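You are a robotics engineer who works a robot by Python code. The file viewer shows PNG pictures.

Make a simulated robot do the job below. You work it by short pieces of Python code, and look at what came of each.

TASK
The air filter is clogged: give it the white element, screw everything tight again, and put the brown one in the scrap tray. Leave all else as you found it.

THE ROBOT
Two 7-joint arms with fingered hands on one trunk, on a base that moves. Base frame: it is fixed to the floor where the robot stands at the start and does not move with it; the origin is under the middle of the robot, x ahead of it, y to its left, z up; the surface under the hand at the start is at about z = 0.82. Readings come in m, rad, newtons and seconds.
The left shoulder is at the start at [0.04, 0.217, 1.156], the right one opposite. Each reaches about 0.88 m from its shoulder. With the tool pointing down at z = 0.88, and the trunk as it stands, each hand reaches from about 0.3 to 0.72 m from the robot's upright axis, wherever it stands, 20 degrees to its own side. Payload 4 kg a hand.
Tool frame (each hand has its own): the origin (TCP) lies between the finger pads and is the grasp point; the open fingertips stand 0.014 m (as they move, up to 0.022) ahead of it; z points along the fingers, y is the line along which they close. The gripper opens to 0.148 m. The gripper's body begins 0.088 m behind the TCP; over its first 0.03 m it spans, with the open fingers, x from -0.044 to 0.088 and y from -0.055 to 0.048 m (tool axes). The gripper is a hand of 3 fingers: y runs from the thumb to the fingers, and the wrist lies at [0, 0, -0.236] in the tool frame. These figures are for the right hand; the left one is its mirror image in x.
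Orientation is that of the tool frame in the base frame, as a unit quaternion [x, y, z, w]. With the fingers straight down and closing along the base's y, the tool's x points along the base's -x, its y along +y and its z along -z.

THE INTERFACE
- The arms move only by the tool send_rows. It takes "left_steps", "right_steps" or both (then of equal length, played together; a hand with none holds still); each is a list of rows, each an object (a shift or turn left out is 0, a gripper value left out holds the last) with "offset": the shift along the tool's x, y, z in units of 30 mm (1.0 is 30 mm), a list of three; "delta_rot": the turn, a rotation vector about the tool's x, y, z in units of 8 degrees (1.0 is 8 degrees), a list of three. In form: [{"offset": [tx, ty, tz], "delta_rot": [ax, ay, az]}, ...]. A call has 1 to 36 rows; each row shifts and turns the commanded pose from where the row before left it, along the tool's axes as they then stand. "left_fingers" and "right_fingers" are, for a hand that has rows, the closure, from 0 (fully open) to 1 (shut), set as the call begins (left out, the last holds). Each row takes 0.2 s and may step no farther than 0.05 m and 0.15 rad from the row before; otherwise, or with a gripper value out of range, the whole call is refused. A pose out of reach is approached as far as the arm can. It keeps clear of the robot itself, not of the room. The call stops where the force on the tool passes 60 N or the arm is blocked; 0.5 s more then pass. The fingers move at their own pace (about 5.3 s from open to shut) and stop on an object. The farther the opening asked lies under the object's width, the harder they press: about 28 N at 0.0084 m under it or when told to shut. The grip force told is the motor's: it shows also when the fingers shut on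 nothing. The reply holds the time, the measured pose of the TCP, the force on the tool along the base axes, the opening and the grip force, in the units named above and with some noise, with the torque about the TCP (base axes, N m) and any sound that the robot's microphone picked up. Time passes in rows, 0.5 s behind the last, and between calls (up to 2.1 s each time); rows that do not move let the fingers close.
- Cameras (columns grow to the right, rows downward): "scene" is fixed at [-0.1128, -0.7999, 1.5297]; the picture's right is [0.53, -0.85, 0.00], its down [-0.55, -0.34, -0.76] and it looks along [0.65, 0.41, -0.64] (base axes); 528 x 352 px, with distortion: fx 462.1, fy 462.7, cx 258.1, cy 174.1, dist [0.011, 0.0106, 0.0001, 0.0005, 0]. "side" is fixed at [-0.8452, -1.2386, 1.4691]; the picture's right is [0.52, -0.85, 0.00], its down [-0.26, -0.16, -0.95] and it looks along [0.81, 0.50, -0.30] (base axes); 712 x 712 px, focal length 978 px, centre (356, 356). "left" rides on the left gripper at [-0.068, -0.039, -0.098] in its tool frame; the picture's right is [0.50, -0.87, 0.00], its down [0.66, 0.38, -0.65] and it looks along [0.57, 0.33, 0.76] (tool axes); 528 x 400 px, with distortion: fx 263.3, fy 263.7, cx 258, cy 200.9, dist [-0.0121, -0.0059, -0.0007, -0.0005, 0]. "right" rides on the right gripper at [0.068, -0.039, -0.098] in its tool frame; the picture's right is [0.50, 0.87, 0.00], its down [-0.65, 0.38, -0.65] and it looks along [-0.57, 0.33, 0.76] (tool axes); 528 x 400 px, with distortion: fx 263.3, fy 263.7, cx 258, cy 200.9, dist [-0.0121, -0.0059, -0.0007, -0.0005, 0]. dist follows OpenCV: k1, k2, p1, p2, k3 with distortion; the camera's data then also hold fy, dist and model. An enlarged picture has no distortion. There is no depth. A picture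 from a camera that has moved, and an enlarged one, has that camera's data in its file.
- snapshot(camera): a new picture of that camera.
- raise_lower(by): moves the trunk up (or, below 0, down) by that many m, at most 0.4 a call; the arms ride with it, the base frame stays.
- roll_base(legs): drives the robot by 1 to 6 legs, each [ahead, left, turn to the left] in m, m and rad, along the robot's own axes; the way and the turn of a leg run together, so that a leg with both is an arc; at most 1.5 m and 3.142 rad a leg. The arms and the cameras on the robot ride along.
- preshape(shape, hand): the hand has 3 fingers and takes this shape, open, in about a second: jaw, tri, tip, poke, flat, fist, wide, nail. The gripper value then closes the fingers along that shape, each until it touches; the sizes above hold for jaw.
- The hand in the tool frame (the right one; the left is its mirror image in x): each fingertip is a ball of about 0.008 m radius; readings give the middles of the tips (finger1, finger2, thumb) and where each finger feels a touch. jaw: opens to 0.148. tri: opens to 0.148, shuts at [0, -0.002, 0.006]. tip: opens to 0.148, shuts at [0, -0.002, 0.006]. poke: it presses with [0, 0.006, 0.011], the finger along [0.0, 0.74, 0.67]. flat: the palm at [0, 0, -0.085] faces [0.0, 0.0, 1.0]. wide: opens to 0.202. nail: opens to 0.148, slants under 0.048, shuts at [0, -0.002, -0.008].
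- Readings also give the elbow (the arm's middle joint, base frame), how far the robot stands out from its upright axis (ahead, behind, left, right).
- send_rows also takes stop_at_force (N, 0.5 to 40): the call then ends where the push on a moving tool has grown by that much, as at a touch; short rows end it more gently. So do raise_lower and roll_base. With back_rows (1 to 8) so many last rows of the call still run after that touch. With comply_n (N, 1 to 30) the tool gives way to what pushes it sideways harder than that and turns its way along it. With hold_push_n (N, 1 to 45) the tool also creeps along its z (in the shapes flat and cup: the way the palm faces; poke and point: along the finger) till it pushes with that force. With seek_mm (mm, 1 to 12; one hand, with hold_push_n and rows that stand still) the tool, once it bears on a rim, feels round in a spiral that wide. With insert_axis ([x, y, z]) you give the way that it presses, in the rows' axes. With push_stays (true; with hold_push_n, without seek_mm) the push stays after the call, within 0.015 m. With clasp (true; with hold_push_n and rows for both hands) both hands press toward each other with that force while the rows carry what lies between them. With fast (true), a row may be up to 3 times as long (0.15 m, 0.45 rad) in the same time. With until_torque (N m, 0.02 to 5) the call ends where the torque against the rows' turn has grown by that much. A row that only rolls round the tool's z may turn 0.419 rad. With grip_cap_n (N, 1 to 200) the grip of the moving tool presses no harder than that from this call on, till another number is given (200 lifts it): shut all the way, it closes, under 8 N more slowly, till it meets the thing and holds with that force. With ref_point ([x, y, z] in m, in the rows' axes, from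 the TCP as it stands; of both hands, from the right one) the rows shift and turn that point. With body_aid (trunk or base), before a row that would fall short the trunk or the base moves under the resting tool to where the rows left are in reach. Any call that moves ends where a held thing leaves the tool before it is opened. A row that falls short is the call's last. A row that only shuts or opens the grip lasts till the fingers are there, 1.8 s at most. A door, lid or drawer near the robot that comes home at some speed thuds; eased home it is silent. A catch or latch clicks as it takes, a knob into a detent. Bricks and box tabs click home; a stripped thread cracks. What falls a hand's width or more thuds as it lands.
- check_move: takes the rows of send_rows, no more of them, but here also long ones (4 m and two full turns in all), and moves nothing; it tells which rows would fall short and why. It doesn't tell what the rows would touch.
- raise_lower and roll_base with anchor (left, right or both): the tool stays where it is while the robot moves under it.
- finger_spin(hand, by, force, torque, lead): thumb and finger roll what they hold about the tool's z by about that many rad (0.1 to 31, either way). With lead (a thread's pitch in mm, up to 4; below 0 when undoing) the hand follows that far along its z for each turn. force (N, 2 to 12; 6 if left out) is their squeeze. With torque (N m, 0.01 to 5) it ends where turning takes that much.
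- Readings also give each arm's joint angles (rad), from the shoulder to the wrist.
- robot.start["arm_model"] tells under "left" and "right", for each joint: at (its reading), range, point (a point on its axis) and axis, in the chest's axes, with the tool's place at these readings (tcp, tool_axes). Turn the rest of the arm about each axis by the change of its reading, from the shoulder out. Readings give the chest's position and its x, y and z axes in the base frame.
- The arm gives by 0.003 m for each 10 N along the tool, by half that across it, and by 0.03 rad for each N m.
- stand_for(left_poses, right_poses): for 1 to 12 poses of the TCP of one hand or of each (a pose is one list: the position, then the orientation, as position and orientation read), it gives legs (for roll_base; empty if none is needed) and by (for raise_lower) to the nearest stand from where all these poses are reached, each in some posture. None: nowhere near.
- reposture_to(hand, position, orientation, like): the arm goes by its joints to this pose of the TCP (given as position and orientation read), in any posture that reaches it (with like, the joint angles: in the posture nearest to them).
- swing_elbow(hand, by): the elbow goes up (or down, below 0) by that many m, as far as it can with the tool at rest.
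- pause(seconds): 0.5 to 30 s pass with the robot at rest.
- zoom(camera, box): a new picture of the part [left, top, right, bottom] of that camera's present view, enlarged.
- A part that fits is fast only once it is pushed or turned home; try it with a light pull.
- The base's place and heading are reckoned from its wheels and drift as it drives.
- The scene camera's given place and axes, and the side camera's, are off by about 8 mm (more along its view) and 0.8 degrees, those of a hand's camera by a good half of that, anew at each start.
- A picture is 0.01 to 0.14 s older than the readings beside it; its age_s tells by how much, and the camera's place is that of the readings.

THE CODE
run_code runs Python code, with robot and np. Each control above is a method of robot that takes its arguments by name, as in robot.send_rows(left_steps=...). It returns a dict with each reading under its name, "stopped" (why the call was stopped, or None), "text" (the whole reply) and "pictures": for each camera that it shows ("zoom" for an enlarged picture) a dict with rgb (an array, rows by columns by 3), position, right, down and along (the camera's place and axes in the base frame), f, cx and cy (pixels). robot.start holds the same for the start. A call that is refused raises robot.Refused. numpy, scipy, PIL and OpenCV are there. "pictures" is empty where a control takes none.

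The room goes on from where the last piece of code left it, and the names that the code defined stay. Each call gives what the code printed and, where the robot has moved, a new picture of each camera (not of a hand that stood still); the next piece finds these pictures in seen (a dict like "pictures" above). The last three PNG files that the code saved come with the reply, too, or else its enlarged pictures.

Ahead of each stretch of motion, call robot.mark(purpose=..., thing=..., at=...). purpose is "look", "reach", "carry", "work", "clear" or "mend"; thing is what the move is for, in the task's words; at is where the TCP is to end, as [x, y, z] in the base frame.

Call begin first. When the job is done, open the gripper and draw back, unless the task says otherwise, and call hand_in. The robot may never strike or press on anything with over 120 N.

Request:
begin()

```text
The code runs in /workdir/runs/start0.
clock: 0.0
left_position: [0.4511, -0.0218, 1.0952]
left_orientation: [0.0, 1.0, 0.0, -0.001]
left_ft_force: [0.1, 0.2, -0.2]
left_wrist_torque: [-0.04, -0.02, -0.01]
left_finger_gap: 0.1482
left_gripper_force: 0.1
left_shape: jaw
left_fingertips: [[-0.0706, 0.0411, 0.0059], [0.071, 0.041, 0.0058], [0.0001, -0.0817, 0.0057]]
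left_joint angles: [1.951, 0.169, -1.52, 1.562, -1.902, 2.075, -0.848]
left_elbow: [0.3768, 0.2475, 1.2929]
right_position: [0.3993, -0.5073, 1.1077]
right_orientation: [-0.001, 1.0, 0.001, -0.001]
right_ft_force: [0.5, -0.3, -0.1]
right_wrist_torque: [-0.01, 0.01, 0.02]
right_finger_gap: 0.1478
right_gripper_force: 0.2
right_shape: jaw
right_fingertips: [[0.0711, 0.0407, 0.0059], [-0.0702, 0.0414, 0.0048], [-0.0006, -0.0824, 0.0054]]
right_joint angles: [1.871, -0.026, 1.316, 1.604, 0.428, 2.279, -0.911]
right_elbow: [0.3858, -0.2362, 1.272]
trunk travel left (down, up): [-0.326, 0.179]
robot x, y, heading: [0.0008, -0.0001, 0.004]
stands out: [0.547, 0.276, 0.305, 0.597]
chest position: [0.0048, -0.0015, 1.1558]
chest axes: [[1.0, 0.0, -0.0048], [0.0, 1.0, 0.0011], [0.0048, -0.0011, 1.0]]
at 0 s; pictures: scene, right, left, side
```

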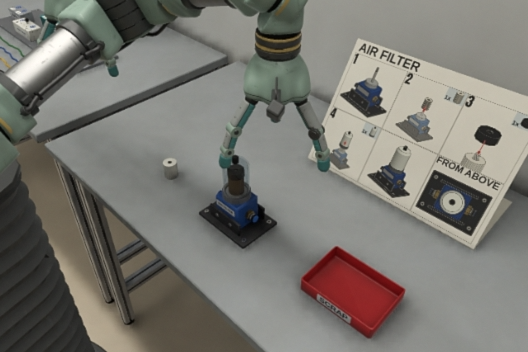

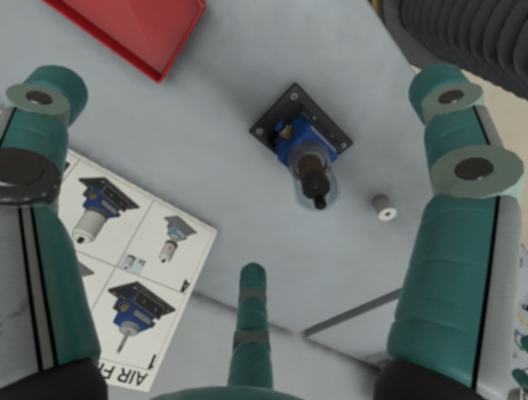

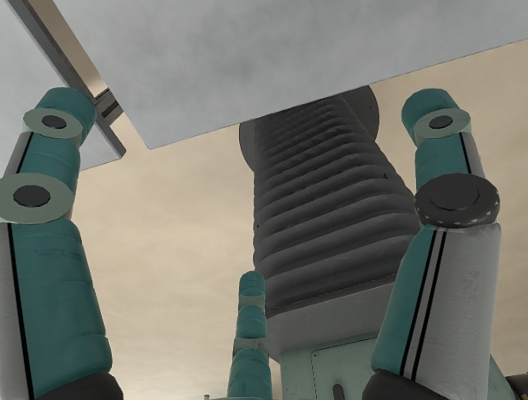

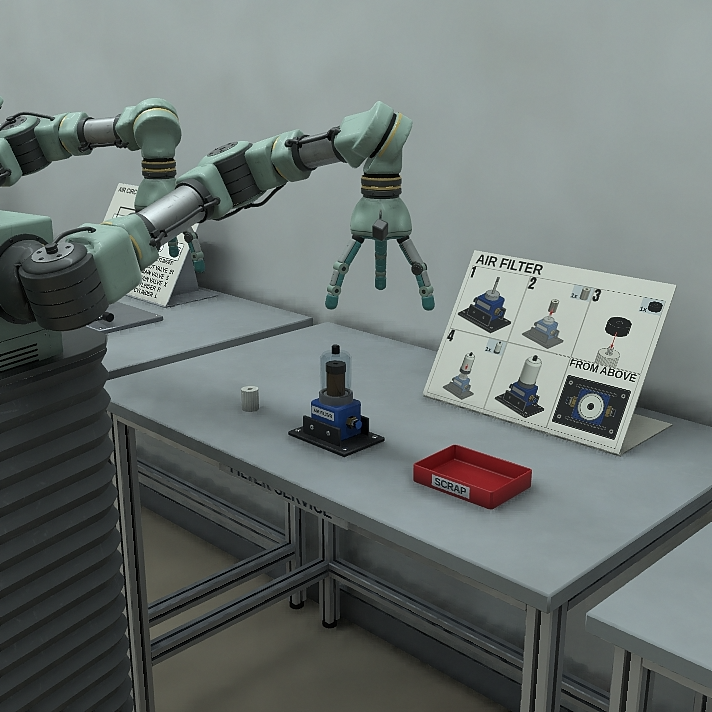

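```python
from PIL import Image
def sv(p,name):
    Image.fromarray(p['rgb'].astype('uint8')).save(name)
def zm(cam,box,name=None):
    r=robot.zoom(camera=cam,box=box)
    p=r['pictures']['zoom']
    if name: sv(p,name)
    return p
a=zm('side',[415,240,685,460],'a.png')
b=zm('side',[280,330,400,460],'b.png')
c=zm('scene',[190,145,290,255],'c.png')
print({k:(v if k!='rgb' else v.shape) for k,v in a.items()})
print(robot.start.keys())
print(robot.start['arm_model'])
```

```text
{'position': array([-0.8452, -1.2386,  1.4691]), 'right': array([ 0.5244, -0.8515,  0.    ]), 'down': array([-0.2593, -0.1597, -0.9525]), 'along': array([ 0.811 ,  0.4995, -0.3045]), 'f': 2579.3, 'cx': -155.6, 'cy': 371.8, 'age_s': 0.079, 'rgb': (712, 712, 3)}
dict_keys(['stopped', 'text', 'clock', 'left_position', 'left_orientation', 'left_ft_force', 'left_wrist_torque', 'left_finger_gap', 'left_gripper_force', 'left_shape', 'left_fingertips', 'left_joint angles', 'left_elbow', 'right_position', 'right_orientation', 'right_ft_force', 'right_wrist_torque', 'right_finger_gap', 'right_gripper_force', 'right_shape', 'right_fingertips', 'right_joint angles', 'right_elbow', 'trunk travel left (down, up)', 'robot x, y, heading', 'stands out', 'chest position', 'chest axes', 'pictures', 'arm_model'])
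{'left': {'at': [1.95041, 0.16912, -1.51948, 1.56259, -1.90189, 2.07485, -0.84893], 'range': [[-1.15192, 2.96706], [-0.40143, 2.56563], [-2.56563, 2.56563], [0.03491, 2.51327], [-2.86234, 2.86234], [-2.86234, 2.86234], [-3.00197, 3.00197]], 'point': [[0.0345, 0.1477, 0.0008], [0.0345, 0.2179, 0.0007], [0.1346, 0.2364, 0.0412], [0.3723, 0.2499, 0.1391], [0.4126, 0.1679, 0.1603], [0.4398, -0.0178, 0.182], [0.4402, -0.0179, 0.127]], 'axis': [[0.0, -1.0, 0.0011], [-0.375, 0.0011, 0.927], [-0.9138, -0.1687, -0.3695], [0.3825, -0.0516, -0.9225], [-0.144, 0.9829, -0.1147], [0.5677, 0.6509, 0.5041], [-0.0086, 0.0015, 1.0]], 'slides': [False, False, False, False, False, False, False], 'tcp': [0.4418, -0.0182, -0.0537], 'tool_axes': [[-1.0, -0.0004, -0.0086], [-0.0004, 1.0, -0.0015], [0.0086, -0.0015, -1.0]]}, 'right': {'at': [1.87169, -0.0267, 1.31633, 1.60448, 0.4283, 2.27992, -0.91124], 'range': [[-1.15192, 2.96706], [-0.40143, 2.56563], [-2.56563, 2.56563], [0.03491, 2.51327], [-2.86234, 2.86234], [-2.86234, 2.86234], [-3.00197, 3.00197]], 'point': [[0.0345, -0.1451, 0.0012], [0.0345, -0.2152, 0.0012], [0.1389, -0.2123, 0.0342], [0.3811, -0.2344, 0.1186], [0.4023, -0.3206, 0.1491], [0.3866, -0.5034, 0.1942], [0.387, -0.5034, 0.1392]], 'axis': [[0.0, -1.0, 0.0011], [0.301, -0.0011, -0.9536], [0.9533, 0.027, 0.3008], [0.2977, -0.2528, -0.9206], [-0.0833, -0.9675, 0.2387], [0.5348, -0.685, -0.4947], [0.0087, -0.0013, -1.0]], 'slides': [False, False, False, False, False, False, False], 'tcp': [0.3886, -0.5037, -0.0415], 'tool_axes': [[-1.0, 0.0002, -0.0086], [0.0002, 1.0, -0.0013], [0.0087, -0.0013, -1.0]]}}
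at 0 s; pictures: a.png, b.png, c.png
```

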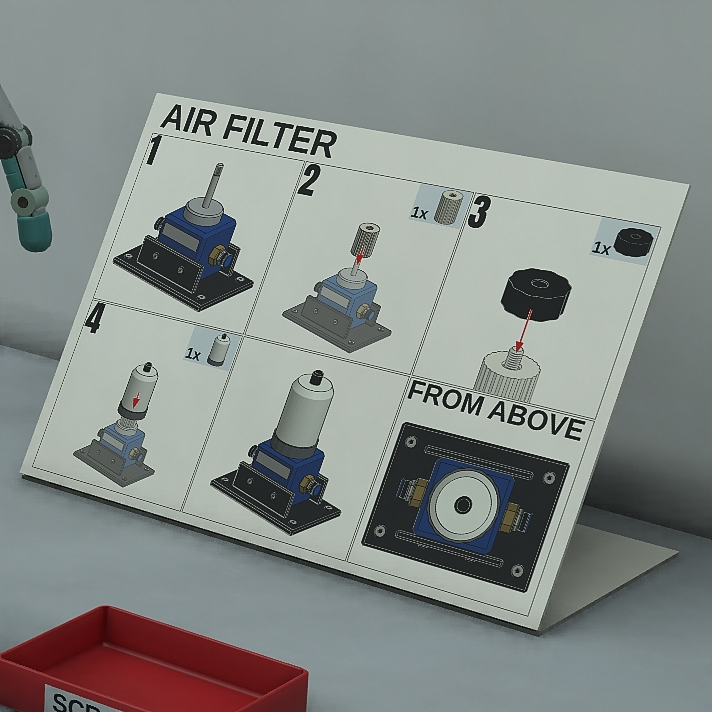

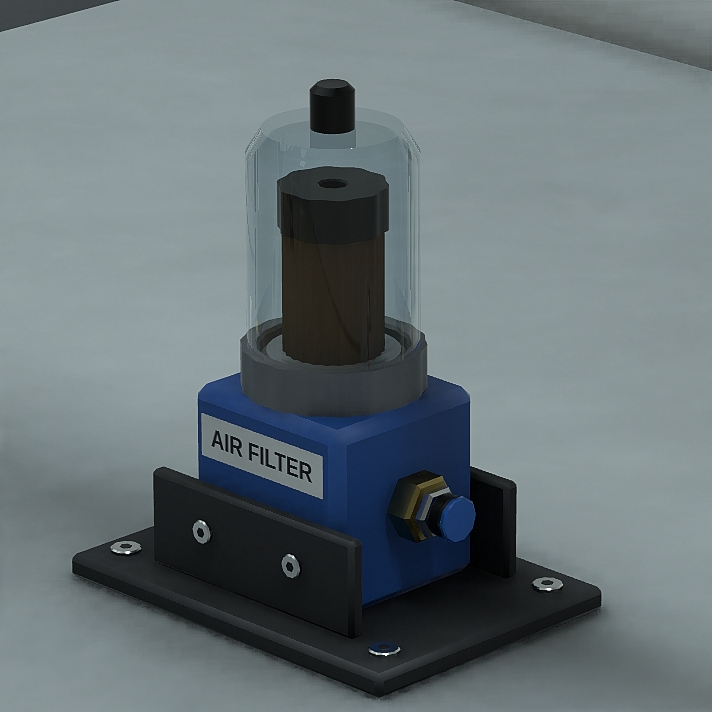

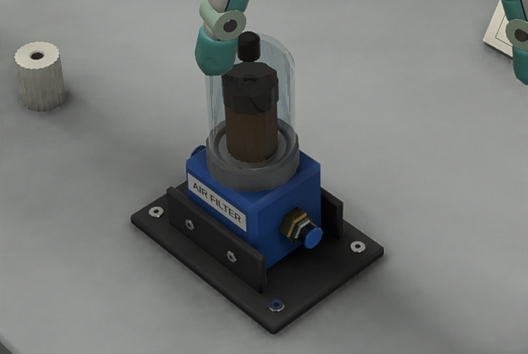

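```python
zm('side',[450,262,530,342],'a.png')
zm('side',[580,290,670,380],'b.png')
zm('side',[435,325,555,425],'c.png')
```

```text
at 0 s; pictures: a.png, b.png, c.png
```

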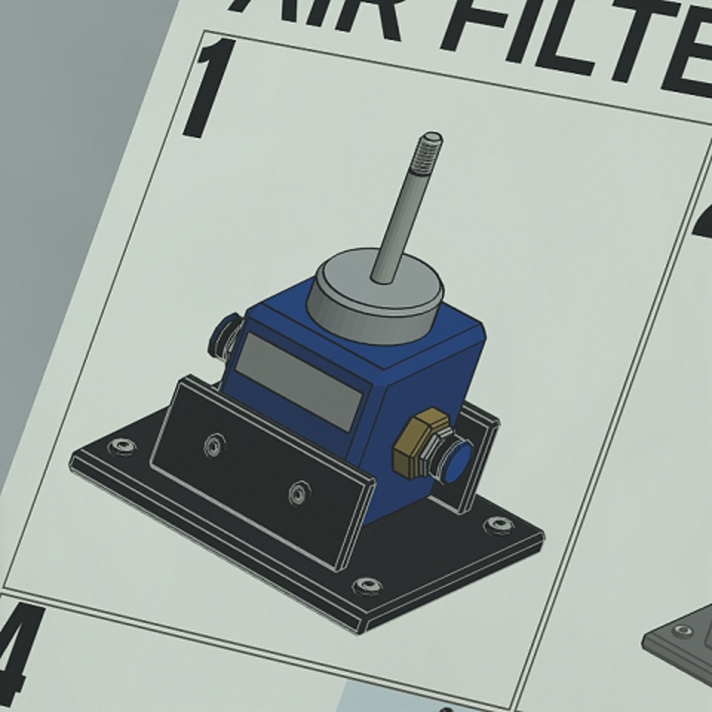

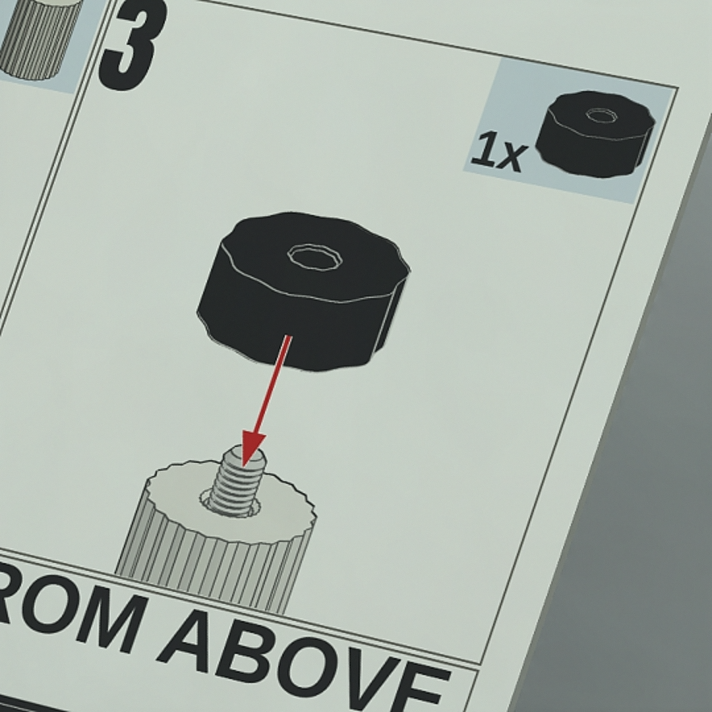

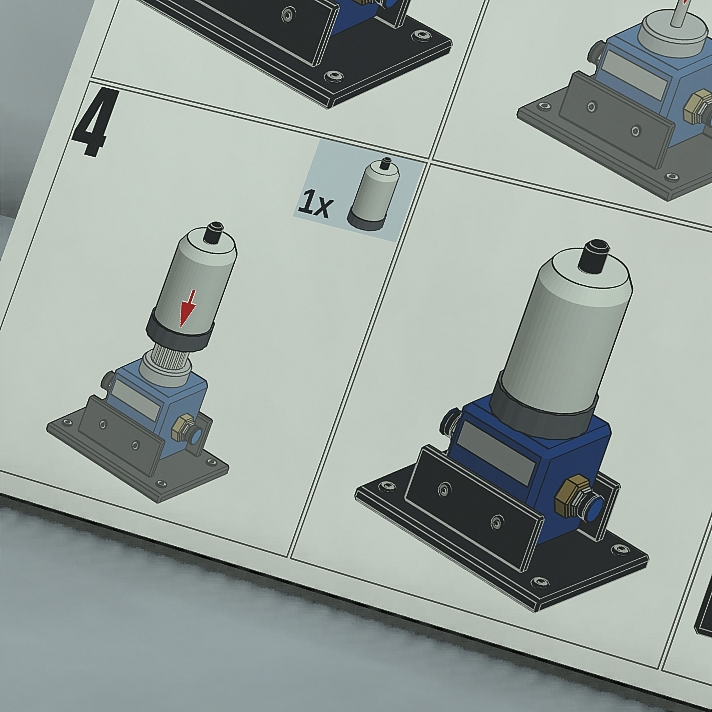

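```python
zr=zm('right',[240,70,420,230],'a.png')
zs=zm('side',[220,370,280,430],'b.png')
zc=zm('scene',[140,140,200,200],'c.png')
for p in (zr,zs,zc): print({k:(v if k!='rgb' else v.shape) for k,v in p.items()})
```

```text
{'position': array([ 0.3314, -0.5458,  1.2059]), 'right': array([-0.5001,  0.8659,  0.0022]), 'down': array([0.6571, 0.3779, 0.6523]), 'along': array([ 0.564 ,  0.3276, -0.7579]), 'f': 652.0, 'cx': 83.4, 'cy': 326.5, 'age_s': 0.095, 'rgb': (399, 528, 3)}
{'position': array([-0.8452, -1.2386,  1.4691]), 'right': array([ 0.5244, -0.8515,  0.    ]), 'down': array([-0.2593, -0.1597, -0.9525]), 'along': array([ 0.811 ,  0.4995, -0.3045]), 'f': 11606.8, 'cx': 1613.9, 'cy': -166.1, 'age_s': 0.079, 'rgb': (712, 712, 3)}
{'position': array([-0.1128, -0.7999,  1.5297]), 'right': array([ 0.5343, -0.8453,  0.    ]), 'down': array([-0.5451, -0.3445, -0.7643]), 'along': array([ 0.6461,  0.4083, -0.6448]), 'f': 2730.4, 'cx': 784.4, 'cy': 201.0, 'age_s': 0.096, 'rgb': (354, 528, 3)}
at 0 s; pictures: a.png, b.png, c.png
```

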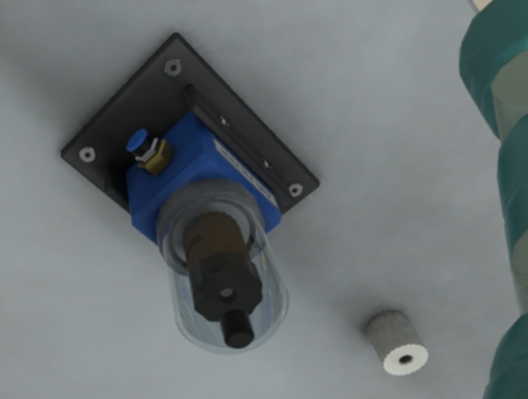

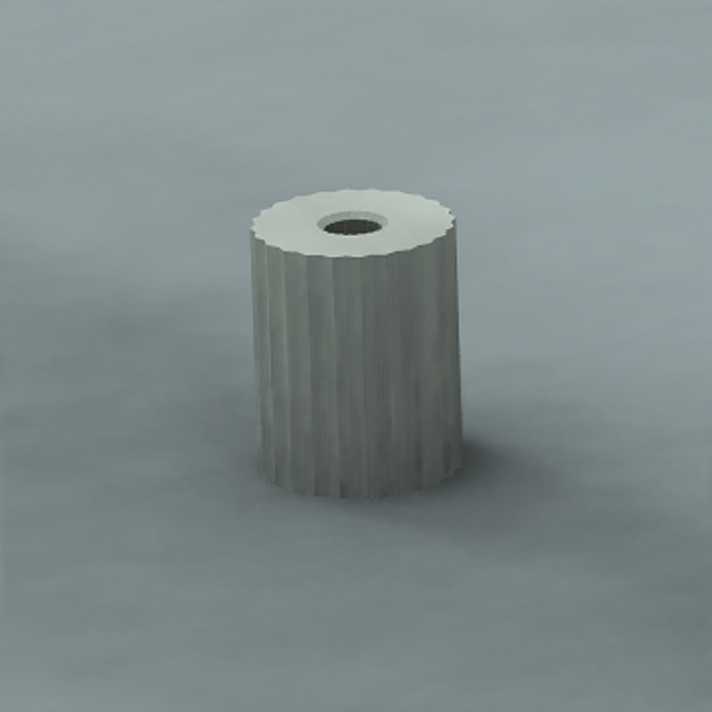

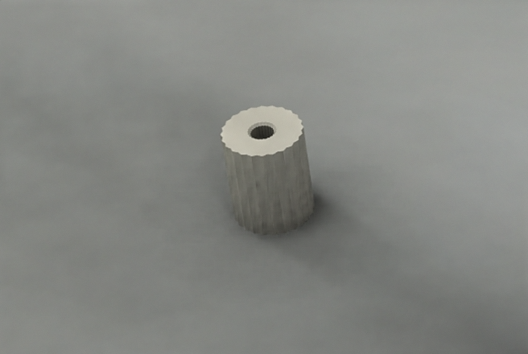

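```python
from scipy.spatial.transform import Rotation as Rot
def ray(p,u,v):
    d=np.array(p['along'])+np.array(p['right'])*(u-p['cx'])/p['f']+np.array(p['down'])*(v-p['cy'])/p['f']
    return np.array(p['position'],float),d/np.linalg.norm(d)
def tri(rs):
    A=np.zeros((3,3));B=np.zeros(3)
    for o,d in rs:
        M=np.eye(3)-np.outer(d,d);A+=M;B+=M@o
    x=np.linalg.solve(A,B)
    return x,[np.linalg.norm((np.eye(3)-np.outer(d,d))@(x-o)) for o,d in rs]
def proj(p,X):
    d=np.array(X)-p['position'];z=d@p['along']
    return np.array([p['cx']+p['f']*(d@p['right'])/z,p['cy']+p['f']*(d@p['down'])/z])
def atz(p,u,v,z):
    o,d=ray(p,u,v);return o+d*(z-o[2])/d[2]
np.set_printoptions(precision=4,suppress=True,linewidth=160)
feat={'knob':[(b,332,85),(c,248,37),(zr,238,338)],
'nut':[(b,333,183),(zr,227,294)],
'white':[(zs,353,221),(zc,262,130),(zr,405,360)],
's_near':[(b,384,649),(c,276,305),(zr,173,67)],
's_left':[(b,125,547),(c,156,212),(zr,295,190)],
's_right':[(b,547,583),(c,358,246),(zr,87,154)]}
for k,v in feat.items():
    x,e=tri([ray(*q) for q in v]);print(k,x,np.array(e))
f1=zm('side',[310,240,450,330],'a.png')
f2=zm('scene',[205,100,345,190],'b.png')
f3=zm('side',[150,210,230,290],'c.png')
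```

```text
knob [ 0.4604 -0.3906  0.9878] [0.0039 0.0072 0.0041]
nut [ 0.4639 -0.3908  0.9581] [0.0016 0.0016]
white [ 0.4932 -0.1805  0.8623] [0.0041 0.0081 0.0045]
s_near [ 0.4138 -0.4378  0.8272] [0.0056 0.0093 0.0049]
s_left [ 0.4379 -0.3256  0.8293] [0.0051 0.0091 0.005 ]
s_right [ 0.484  -0.4542  0.8279] [0.0049 0.0088 0.0049]
at 0 s; pictures: a.png, b.png, c.png
```

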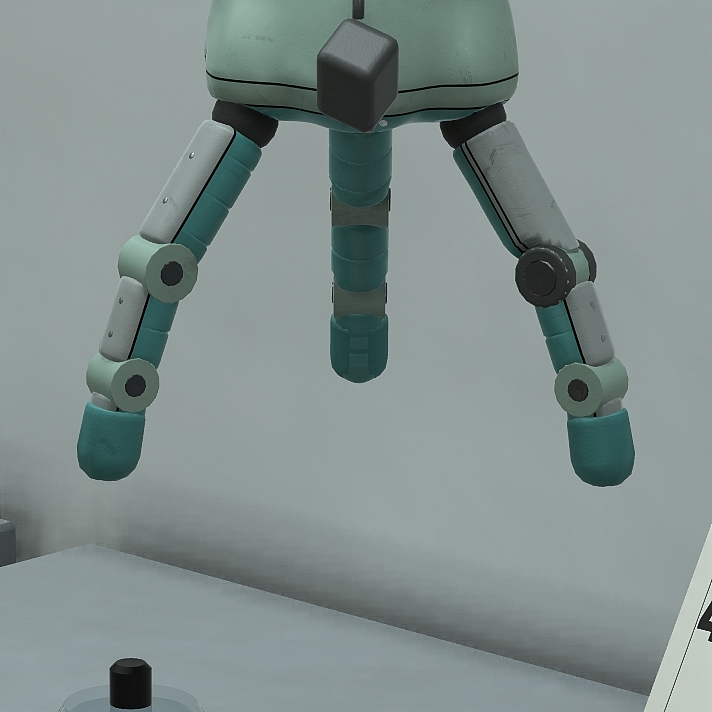

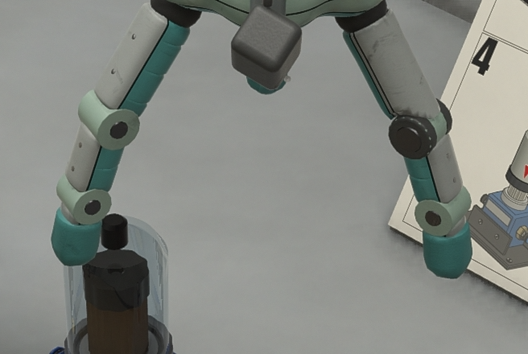

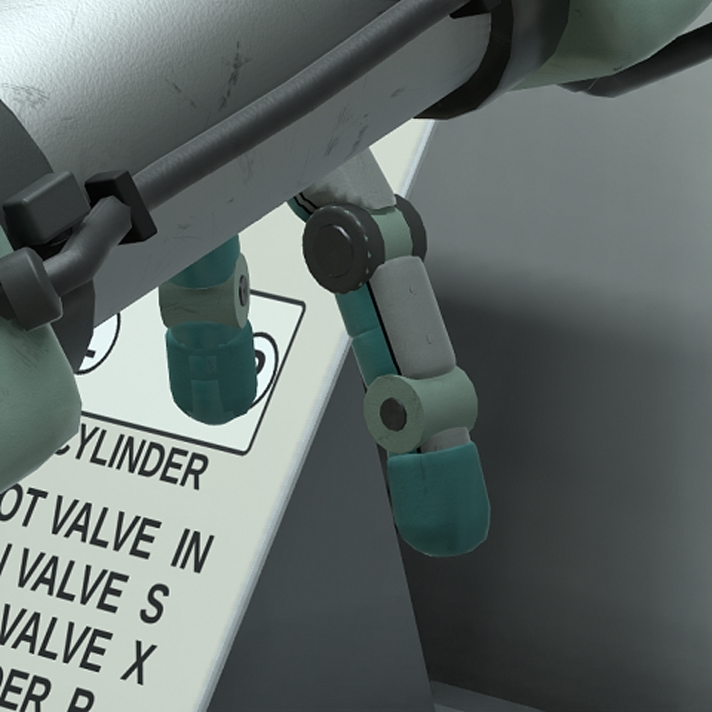

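```python
import cv2
S=robot.start
def pose(r,h='right'):
    return np.array(r[h+'_position'],float),Rot.from_quat(r[h+'_orientation'])
def tipsw(r,h='right'):
    p,R=pose(r,h);return p+R.apply(np.array(r[h+'_fingertips']))
def draw(p,pts,name,rad=None,sc=1):
    im=np.ascontiguousarray(p['rgb'].astype('uint8'))
    if sc!=1: im=cv2.resize(im,None,fx=sc,fy=sc,interpolation=cv2.INTER_CUBIC)
    for X in pts:
        u=(proj(p,X))*sc;z=(np.array(X)-p['position'])@p['along']
        if abs(u).max()>1e4: continue
        cv2.circle(im,(int(u[0]),int(u[1])),int(p['f']*rad/z*sc) if rad else 3,(255,0,0),1)
    Image.fromarray(im).save(name)
T=tipsw(S)
print([proj(f1,t) for t in T]);print([proj(f2,t) for t in T]);print([proj(f3,t) for t in tipsw(S,'left')])
g1=zm('right',[0,40,120,130]);g2=zm('right',[195,240,315,330]);g3=zm('right',[385,40,505,130])
for g,n in ((g1,'a.png'),(g2,'b.png'),(g3,'c.png')):
    draw(g,T,n,0.008);print([proj(g,t) for t in T],g['f'])
```

```text
[array([ 89.8272, 449.7702]), array([333.4629, 349.8698]), array([579.5484, 452.2085])]
[array([ 85.0509, 215.9204]), array([263.6289,  51.5128]), array([442.6845, 223.2243])]
[array([168.5319, 390.4958]), array([-313.2486,  512.5392]), array([393.3294, 517.1048])]
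[array([1854.3794,  263.7256]), array([1106.829 , 1016.6294]), array([331.3464, 274.0423])] 1100.0
[array([1060.7824, -618.8459]), array([277.3496, 170.1972]), array([-535.3562, -608.0341])] 1152.8
[array([215.0234, 263.5139]), array([-533.0707, 1016.9653]), array([-1309.1173,   273.8381])] 1100.8
at 0 s; pictures: a.png, b.png, c.png
```

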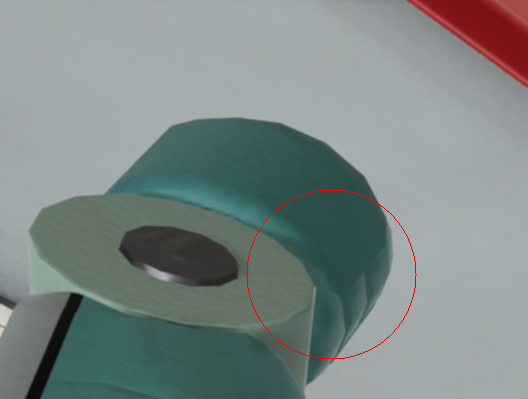

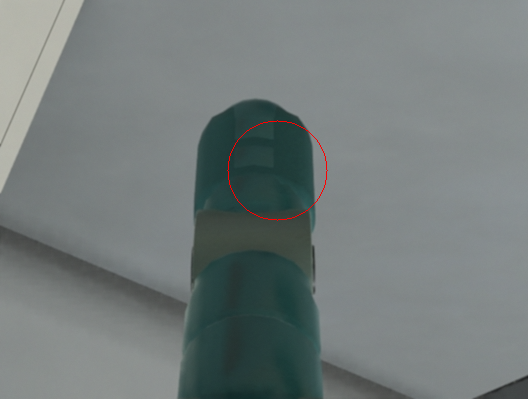

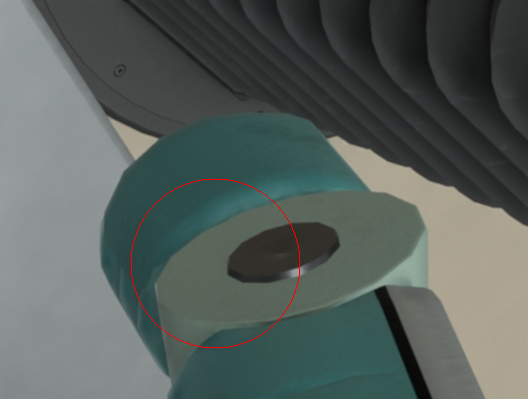

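```python
from scipy.optimize import least_squares
CAMS=['side','scene','right']
def corr(p,x):
    # x: 3 shifts + 3 rots in camera axes
    M=np.array([p['right'],p['down'],p['along']],float).T
    U,_,Vt=np.linalg.svd(M);M=U@Vt
    M2=M@Rot.from_rotvec(x[3:]).as_matrix()
    q=dict(p);q['position']=np.array(p['position'])+M@x[:3];q['right'],q['down'],q['along']=M2.T
    return q
OBS=[] # (cam,pic,name,u,v,sigma_px)
for k,v in feat.items():
    for p,u,w in v:
        cam='side' if (p is b or p is zs) else 'scene' if (p is c or p is zc) else 'right'
        OBS.append((cam,p,k,u,w,1.2))
FE={'f1':(np.array([np.cos(np.pi/6),.5,0]),np.array([.5,-np.cos(np.pi/6),0])),'f2':(np.array([-np.cos(np.pi/6),.5,0]),np.zeros(3)),'th':(np.array([0,-1.,0]),np.array([1.,0,0]))}
P0=pose(S)
h1=zm('right',[0,135,120,225],'a.png');h3=zm('right',[408,125,528,215],'b.png')
TOBS=[('side',f1,'ball','f1',107,453,3),('side',f1,'ball','f2',359,357,3),('side',f1,'ball','th',603,458,3),
('scene',f2,'ball','f1',73,245,3),('scene',f2,'ball','th',449,258,3),('scene',f2,'ball','f2',265,76,3),
('side',f1,'dc','f1',135,386,1.5),('side',f1,'dc','th',578,389,1.5),('side',f1,'mc','f1',172,273,1.5),('side',f1,'mc','th',540,277,1.5),
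('scene',f2,'dc','f1',92,207,1.2),('scene',f2,'dc','th',433,219,1.2),('scene',f2,'mc','f1',119,130,1.2),('scene',f2,'mc','th',409,139,1.2),
('right',g3,'dc','f1',284,252,3),('right',g1,'dc','th',179,256,3),('right',g2,'ball','f2',255,150,5)]
```

```text
at 0 s; pictures: a.png, b.png
```

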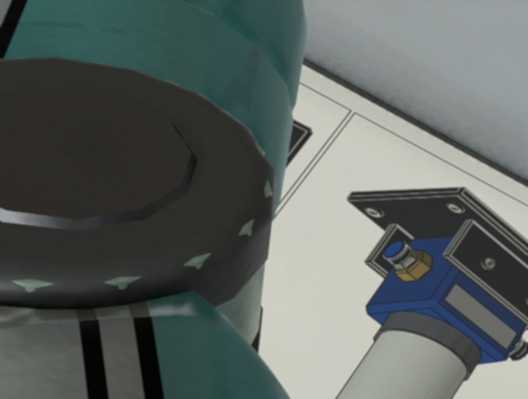

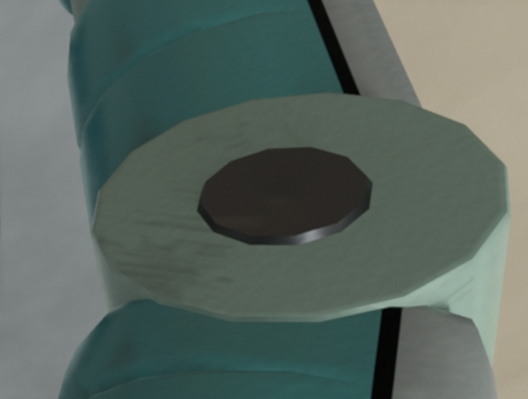

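```python
k1=zm('right',[60,210,310,400],'a.png')
k2=zm('scene',[295,25,520,175],'b.png')
k3=zm('side',[410,240,570,400],'c.png')
```

```text
at 0 s; pictures: a.png, b.png, c.png
```

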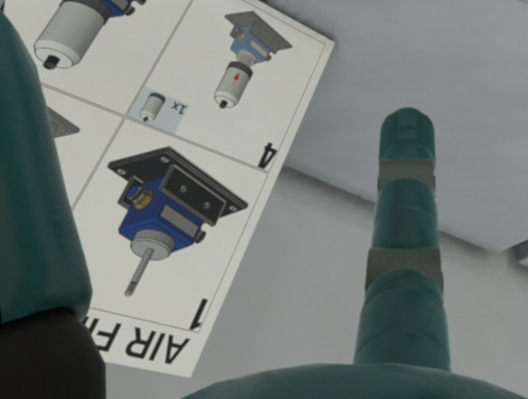

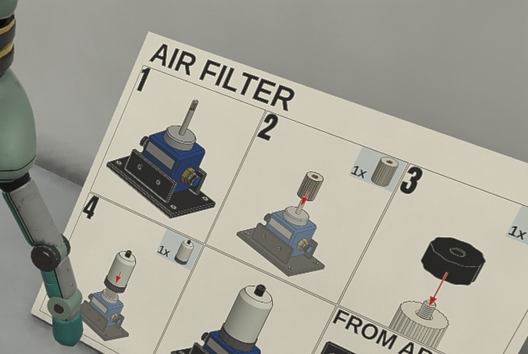

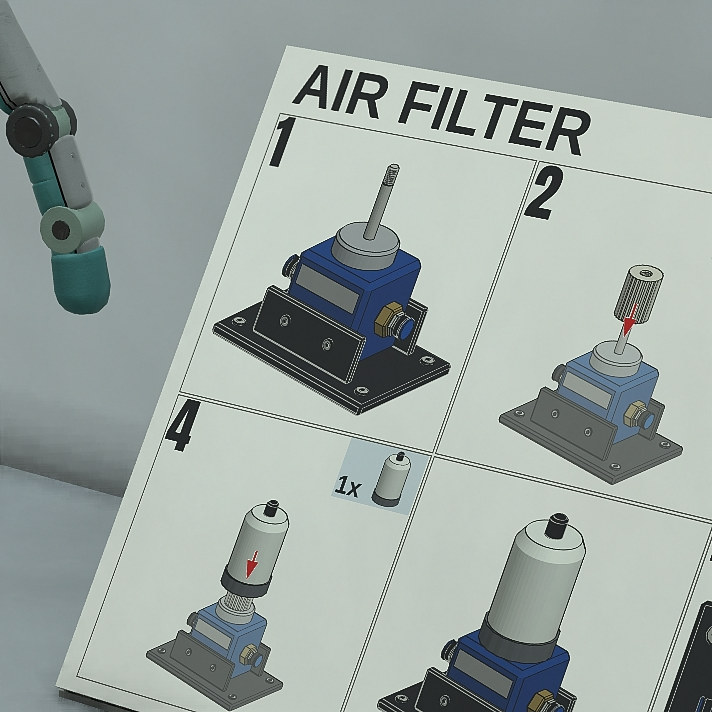

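```python
OBS+= [('right',k1,'cTL',191,378,1),('scene',k2,'cTL',149,31,1),('side',k3,'cTL',287,45,1.2),
('right',k1,'cBL',335,42,1),('scene',k2,'cBL',30,314,1.5),('side',k3,'cBL',57,688,1.2),
('right',k1,'cX',126,116,1),('scene',k2,'cX',205,246,1),('side',k3,'cX',435,454,1.2)]
TOBS=[(a_,p,(k+'_th' if (k=='mc' and f=='th') else k),f,u,v,s) for a_,p,k,f,u,v,s in TOBS]+[('right',h3,'mc','f1',285,191,4)]
KNOWN={}
def runBA():
    names=sorted({o[2] for o in OBS});tn=['ball','dc','mc','mc_th']
    X0=[tri([ray(o[1],o[3],o[4]) for o in OBS if o[2]==n])[0] if n not in KNOWN else KNOWN[n][0] for n in names]
    x0=np.r_[np.zeros(18),np.ravel(X0),[.082,0,.006],[.08,.01,-.014],[.07,.01,-.046],[.07,.012,-.046]]
    def res(x,pr=False):
        C={n:x[6*i:6*i+6] for i,n in enumerate(CAMS)}
        X={n:x[18+3*i:21+3*i] for i,n in enumerate(names)}
        o=18+3*len(names);Tt={n:x[o+3*i:o+3*i+3] for i,n in enumerate(tn)}
        r=[]
        for n in CAMS:
            s=0.6 if n=='right' else 1
            r+=list(C[n]/(s*np.array([.006,.006,.01,.01,.01,.01])))
        for cam,p,n,u,v,s in OBS:
            e=(proj(corr(p,C[cam]),X[n])-[u,v]);r+=list(e/s)
            if pr:print(cam,n,e.round(1))
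        for cam,p,k,f,u,v,s in TOBS:
            t=Tt[k];W=P0[0]+P0[1].apply(FE[f][0]*t[0]+FE[f][1]*t[1]+[0,0,t[2]])
            e=(proj(corr(p,C[cam]),W)-[u,v]);r+=list(e/s)
            if pr:print(cam,k,f,e.round(1))
        r+=list((Tt['ball']-[.082,0,.0056])/[.001,.0003,.001])
        r+=[(X['s_near'][2]-X['s_left'][2])/.0002,(X['s_near'][2]-X['s_right'][2])/.0002]
        r+=list((X['knob'][:2]-(X['s_left'][:2]+X['s_right'][:2])/2)/.0003)
        r+=list((X['knob'][:2]-X['nut'][:2])/.0003)
        for n,(v,s) in KNOWN.items(): r+=list((X[n]-v)/s)
        if pr: return C,X,Tt
        return np.array(r)
    sol=least_squares(res,x0,x_scale=0.01,loss='soft_l1')
    return res(sol.x,True)
C,X,Tt=runBA()
print(C);print(X);print(Tt)
```

```text
side knob [0.3 0.2]
scene knob [0.4 0.4]
right knob [1.1 0.7]
side nut [-0.1  0.4]
right nut [0.1 1.3]
side white [-0.  0.]
scene white [ 0.2 -0.1]
right white [ 0.3 -0. ]
side s_near [ 0.2 -0.7]
scene s_near [-0.2  0.4]
right s_near [ 0.1 -0.2]
side s_left [0.2 0. ]
scene s_left [-0.5 -0.1]
right s_left [-0.2 -0.6]
side s_right [0.5 0.1]
scene s_right [-0.7  0.8]
right s_right [0.1 0.2]
right cTL [ 0.  -0.8]
scene cTL [-0.1 -0. ]
side cTL [ 0.1 -0.7]
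right cBL [-0.6 -0. ]
scene cBL [ 0.7 -0.5]
side cBL [-0.5  0.1]
right cX [-1.   0.2]
scene cX [-0.3 -0.8]
side cX [-0.3  0.7]
side ball f1 [1.3 0.5]
side ball f2 [-0.6 -1.1]
side ball th [-0.2  1.4]
scene ball f1 [ 1.9 -0.2]
scene ball th [-1.3  0. ]
scene ball f2 [ 1.9 -0.3]
side dc f1 [-0.7 -1.2]
side dc th [0.1 0.9]
side mc f1 [-0.6 -0.5]
side mc_th th [ 0.3 -0. ]
scene dc f1 [ 0.3 -0. ]
scene dc th [-0.  -0.2]
scene mc f1 [ 0.1 -0. ]
scene mc_th th [-0.3  0. ]
right dc f1 [ 0.1 -1.6]
right dc th [0.5 1. ]
right ball f2 [-1.8  2. ]
right mc f1 [-0.6 -0.6]
{'side': array([-0.0002, -0.0022, -0.0015, -0.0007, -0.0042, -0.0029]), 'scene': array([ 0.0055, -0.0075,  0.0213,  0.0074, -0.006 , -0.0097]), 'right': array([ 0.003 ,  0.0031,  0.0027, -0.0029,  0.0008,  0.0023])}
{'cBL': array([ 0.736 , -0.4073,  0.822 ]), 'cTL': array([ 0.8876, -0.4349,  1.0833]), 'cX': array([ 0.7751, -0.5616,  0.9432]), 'knob': array([ 0.4686, -0.381 ,  0.987 ]), 'nut': array([ 0.4686, -0.3811,  0.9554]), 's_left': array([ 0.4458, -0.3163,  0.8286]), 's_near': array([ 0.4209, -0.4299,  0.8285]), 's_right': array([ 0.4915, -0.4455,  0.8286]), 'white': array([ 0.5033, -0.1673,  0.8591])}
{'ball': array([ 0.0831, -0.0001,  0.0058]), 'dc': array([ 0.0782,  0.0072, -0.0159]), 'mc': array([ 0.0667,  0.0082, -0.0481]), 'mc_th': array([ 0.0654,  0.008 , -0.0478])}
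at 0 s; pictures: none, as the robot has not moved
```

```python
def cc(cam,p): return corr(p,C[cam])
def onaxis(p,u,v,xy,off=0):
    # point on vertical plane through xy (facing camera), shifted toward the camera by off; returns lateral, z
    o,d=ray(p,u,v);n=np.r_[np.array(xy)-o[:2],0];n/=np.linalg.norm(n)
    t=((np.r_[xy,0]-o)@n-off)/(d@n);Q=o+t*d
    return round(float(np.cross(n,[0,0,1])@(Q-np.r_[xy,0])),4),round(float(Q[2]),4)
B=cc('side',b);AX=X['knob'][:2]
for n,u,v,off in [('bowlL',246,250,0),('bowlR',420,250,0),('ringL',240,345,0),('ringR',427,345,0),('ringtop front',333,372,.0245),('ringbot front',333,416,.0245),
 ('bowl shoulder',246,155,0),('bowl top',333,127,0),('nutL',277,185,0),('nutR',389,185,0),('nut top front',333,200,.014),('nut bot front',333,244,.014),('elL',282,300,0),('elR',385,300,0),('el bot front',333,366,.0135),('knobL',310,100,0),('knobR',355,100,0),('bossL',263,348,0)]:
    print(n,onaxis(B,u,v,AX,off))
Z=cc('side',zs)
for n,u,v,off in [('L',250,228,0),('R',457,220,0),('topfront',355,257,.0137),('botfront',360,499,.0137)]: print(n,onaxis(Z,u,v,X['white'][:2],off))
t1=zm('side',[400,410,545,530],'a.png');t2=zm('scene',[280,235,430,345],'b.png')
```

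```text
bowlL (-0.027, 0.9338)
bowlR (0.0269, 0.9335)
ringL (-0.0291, 0.9026)
ringR (0.0291, 0.9022)
ringtop front (-0.0002, 0.9025)
ringbot front (-0.0003, 0.888)
bowl shoulder (-0.0267, 0.9647)
bowl top (0.0002, 0.9736)
nutL (-0.0172, 0.9549)
nutR (0.0173, 0.9547)
nut top front (0.0, 0.9546)
nut bot front (-0.0, 0.9404)
elL (-0.016, 0.9173)
elR (0.016, 0.9171)
el bot front (-0.0002, 0.9004)
knobL (-0.0069, 0.9823)
knobR (0.0069, 0.9823)
bossL (-0.022, 0.9015)
L (-0.016, 0.8586)
R (0.0162, 0.8586)
topfront (0.0001, 0.858)
botfront (-0.0004, 0.8178)
at 0 s; pictures: a.png, b.png
```

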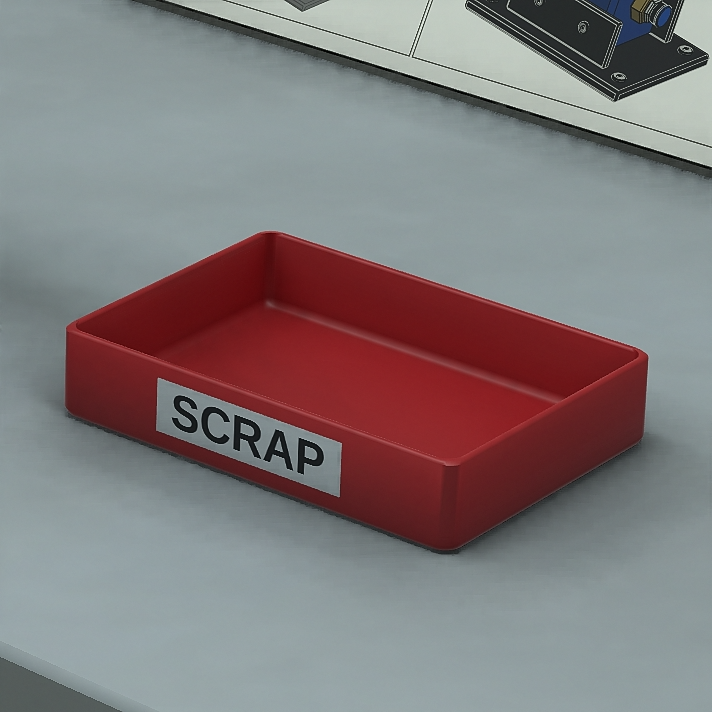

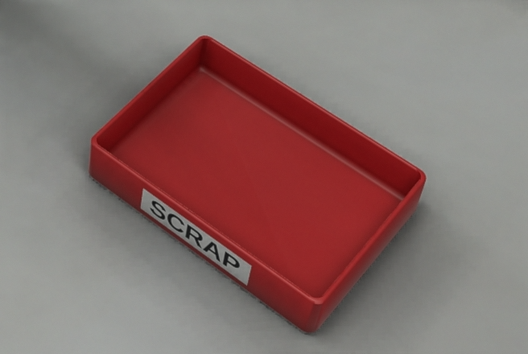

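```python
T1=cc('side',t1);T2=cc('scene',t2)
cs=[tri([ray(T1,*a_),ray(T2,*b_)]) for a_,b_ in [((68,326),(92,142)),((270,232),(205,36)),((646,353),(424,174)),((450,464),(319,304))]]
for q in cs:print(q)
print('tray centre',np.mean([q[0] for q in cs],0))
SD=cc('side',S['pictures']['side'])
for u,v in [(107,403),(327,322),(551,597)]:print(atz(SD,u,v,0.82))
print(atz(SD,620,453,0.82),atz(SD,423,394,0.82))
R0=Rot.from_quat([0,1,0,0])
def Rz(a): return R0*Rot.from_rotvec([0,0,a])   # a = roll about tool z from the start pose
def rows_through(p,R,poses):
    out=[]
    for p2,R2 in poses:
        out.append({'offset':list(map(float,R.inv().apply(np.array(p2)-p)/0.03)),'delta_rot':list(map(float,(R.inv()*R2).as_rotvec()/np.radians(8)))})
        p,R=np.array(p2),R2
    return out
p,R=pose(S)
goal=np.array([*AX,1.02])
for a_ in (2.0,3.3,3.7):
    ps=[(p+(goal-p)*s,Rz(a_*s)) for s in np.linspace(0,1,29)[1:]]+[([*AX,z],Rz(a_)) for z in (0.99,0.96,0.94)]
    print(a_,robot.check_move(right_steps=rows_through(p,R,ps))['text'])
```

```text
(array([ 0.3844, -0.5799,  0.8498]), [np.float64(0.00030643294564515223), np.float64(0.000306432945645199)])
(array([ 0.4906, -0.5982,  0.848 ]), [np.float64(0.00038779754715915186), np.float64(0.0003877975471590926)])
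(array([ 0.4651, -0.7413,  0.8485]), [np.float64(0.0003408214126778669), np.float64(0.0003408214126776987)])
(array([ 0.3588, -0.7234,  0.8492]), [np.float64(0.0008324818789161918), np.float64(0.0008324818789164325)])
tray centre [ 0.4247 -0.6607  0.8489]
[0.3813 0.0804 0.82  ]
[1.0744 0.0393 0.82  ]
[ 0.1811 -0.8842  0.82  ]
[ 0.6649 -0.8182  0.82  ] [ 0.7442 -0.4036  0.82  ]
2.0 every row is in reach
right fingertips at the last pose, as now bent (base frame): [[0.534, -0.332, 0.937], [0.475, -0.461, 0.937], [0.393, -0.345, 0.936]]
3.3 right hand would fall short: row 31 (row 31: the arm would meet the other arm; short by 0.021 m and 0.0 rad; another posture of the arm reaches the last pose; with body_aid the robot looks for a place from which the rows are in reach)
right fingertips at the last pose, as now bent (base frame): [[0.531, -0.431, 0.937], [0.391, -0.409, 0.936], [0.481, -0.298, 0.936]]
3.7 right hand would fall short: row 30, 31 (row 30: the arm would meet the other arm; short by 0.029 m and 0.0 rad; another posture of the arm reaches the last pose; with body_aid the robot looks for a place from which the rows are in reach)
right fingertips at the last pose, as now bent (base frame): [[0.506, -0.452, 0.937], [0.386, -0.376, 0.936], [0.511, -0.31, 0.936]]
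at 0 s; pictures: scene, side
```

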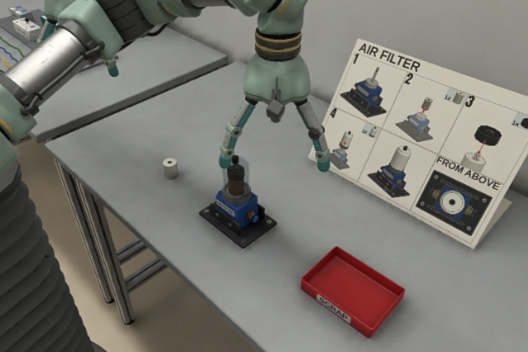

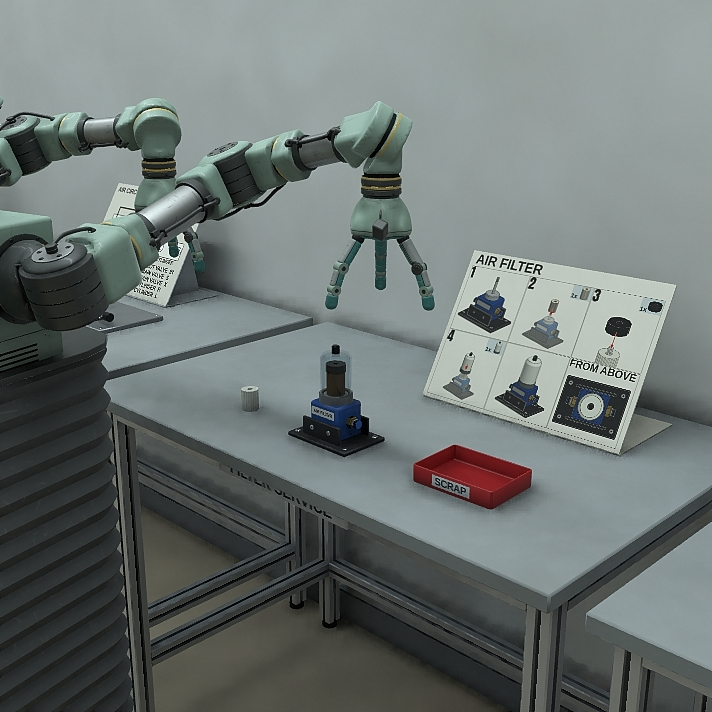

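```python
def fk(q,h='right',r=S):
    m=S['arm_model'][h];Rm=Rot.identity();t=np.zeros(3);pts=[];axs=[]
    for i in range(7):
        P=np.array(m['point'][i]);A=np.array(m['axis'][i]);A/=np.linalg.norm(A)
        pts.append(Rm.apply(P)+t);axs.append(Rm.apply(A))
        Ri=Rot.from_rotvec(A*(q[i]-m['at'][i]))
        t=t+Rm.apply(P-Ri.apply(P));Rm=Rm*Ri
    Cm=Rot.from_matrix(np.array(r['chest axes']).T);cp=np.array(r['chest position'])
    return cp+Cm.apply(Rm.apply(m['tcp'])+t),Cm*Rm*Rot.from_matrix(np.array(m['tool_axes']).T),cp+Cm.apply(pts),Cm.apply(axs)
def ik(q,p,R,h='right'):
    q=np.array(q,float)
    for _ in range(30):
        p1,R1,pts,axs=fk(q,h);e=np.r_[p-p1,(R*R1.inv()).as_rotvec()]
        J=np.r_[np.cross(axs,p1-pts).T,axs.T];q+=np.linalg.pinv(J)@e
    return q
q=np.array(S['right_joint angles']);p,R=pose(S)
g=np.array([*AX,0.945])
for s in np.linspace(0,1,10): q=ik(q,p+(g-p)*s,R0)
print(q,fk(q)[2][3]);q0=q.copy()
for sg in (1,-1):
    q=q0.copy()
    for a_ in np.arange(0.25,3.6,0.25)*sg:
        q=ik(q,g,Rz(a_))
        if abs(a_*2-round(a_*2))<1e-6:print(a_,q,fk(q)[2][3])
for a0,a1 in ((2.0,-1.5),(2.5,-1.7),(2.8,-2.0)):
    ps=[(p+(goal-p)*s,Rz(a0*s)) for s in np.linspace(0,1,9)[1:]]+[(g,Rz(a0))]+[(g,Rz(a_)) for a_ in np.linspace(a0,a1,13)[1:]]
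    print(a0,a1,robot.check_move(right_steps=rows_through(p,R,ps))['text'])
pl,Rl=pose(S,'left')
print(robot.check_move(left_steps=rows_through(pl,Rl,[([.503,-.167,.85],R0),([.503,-.167,1.0],R0),([*AX,1.0],R0)]),right_steps=rows_through(p,R,[([.42,-.66,1.0],R0)]*3))['text'])
print(robot.check_move(right_steps=rows_through(p,R,[([.42,-.66,1.0],R0),([.42,-.66,.86],R0),([.42,-.66,1.0],R0),([.503,-.167,1.0],R0),([.503,-.167,.85],R0)]))['text'])
```

```text
[ 1.4051 -0.3368  1.2595  1.7629  0.8071  2.3475 -0.6887] [ 0.3901 -0.123   1.1073]
0.5 [ 1.3437 -0.3151  1.1709  1.7628  0.7479  2.4991 -0.288 ] [ 0.3886 -0.1298  1.0879]
1.0 [ 1.2902 -0.2911  1.0924  1.7626  0.6632  2.6636  0.0927] [ 0.3866 -0.1375  1.0709]
1.5 [ 1.2499 -0.2694  1.0321  1.7625  0.5481  2.8371  0.4515] [ 0.3847 -0.1444  1.0581]
2.0 [ 1.2271 -0.2555  0.9974  1.7624  0.4044  3.0118  0.7929] [ 0.3835 -0.1488  1.0508]
2.5 [ 1.2225 -0.2525  0.9903  1.7624  0.2415  3.1805  1.1268] [ 0.3832 -0.1498  1.0493]
3.0 [ 1.234  -0.2597  1.008   1.7625  0.0706  3.3404  1.4634] [ 0.3839 -0.1475  1.053 ]
3.5 [ 1.259  -0.2742  1.0458  1.7627 -0.0989  3.4916  1.81  ] [ 0.3852 -0.1428  1.061 ]
-0.5 [ 1.4733 -0.354   1.3562  1.763   0.8485  2.2034 -1.1017] [ 0.391  -0.1176  1.1287]
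-1.0 [ 1.5428 -0.3649  1.4537  1.763   0.875   2.0718 -1.5267] [ 0.3911 -0.1143  1.1503]
-1.5 [ 1.6123 -0.3693  1.5508  1.7629  0.8907  1.9494 -1.9593] [ 0.3904 -0.1129  1.1719]
-2.0 [ 1.6817 -0.3673  1.6476  1.7628  0.898   1.8334 -2.3962] [ 0.389  -0.1135  1.1933]
-2.5 [ 1.751  -0.3592  1.7446  1.7626  0.8979  1.7209 -2.8346] [ 0.3868 -0.1161  1.2147]
-3.0 [ 1.8205 -0.3444  1.8427  1.7625  0.8908  1.6099 -3.2724] [ 0.3839 -0.1207  1.2362]
-3.5 [ 1.8904 -0.3224  1.9428  1.7624  0.8757  1.4983 -3.707 ] [ 0.38   -0.1276  1.2579]
2.0 -1.5 every row is in reach
right fingertips at the last pose, as now bent (base frame): [[0.422, -0.447, 0.94], [0.432, -0.306, 0.94], [0.55, -0.385, 0.94]]
2.5 -1.7 every row is in reach
right fingertips at the last pose, as now bent (base frame): [[0.436, -0.455, 0.94], [0.418, -0.314, 0.94], [0.549, -0.369, 0.94]]
2.8 -2.0 every row is in reach
right fingertips at the last pose, as now bent (base frame): [[0.46, -0.461, 0.94], [0.401, -0.332, 0.94], [0.542, -0.345, 0.94]]
left hand would fall short: row 3 (row 3: joint 2 at its end (1 is at the shoulder); short by 0.183 m and 0.0 rad; no clear posture reaches the last pose from here; it does with the base 0.0 m ahead and -0.2 to the left and the trunk moved by 0.15; with body_aid the robot looks for a place from which the rows are in reach)
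left fingertips at the last pose, as now bent (base frame): [[0.54, -0.338, 0.996], [0.398, -0.338, 0.996], [0.469, -0.461, 0.996]]
right fingertips at the last pose, as now bent (base frame): [[0.348, -0.617, 0.996], [0.49, -0.617, 0.996], [0.418, -0.74, 0.996]]
right hand would fall short: row 4, 5 (row 4: the arm would meet the robot's body; short by 0.12 m and 0.0 rad; another posture of the arm reaches the last pose; with body_aid the robot looks for a place from which the rows are in reach)
right fingertips at the last pose, as now bent (base frame): [[0.432, -0.124, 0.845], [0.574, -0.125, 0.845], [0.503, -0.247, 0.845]]
at 0 s; pictures: scene, side
```

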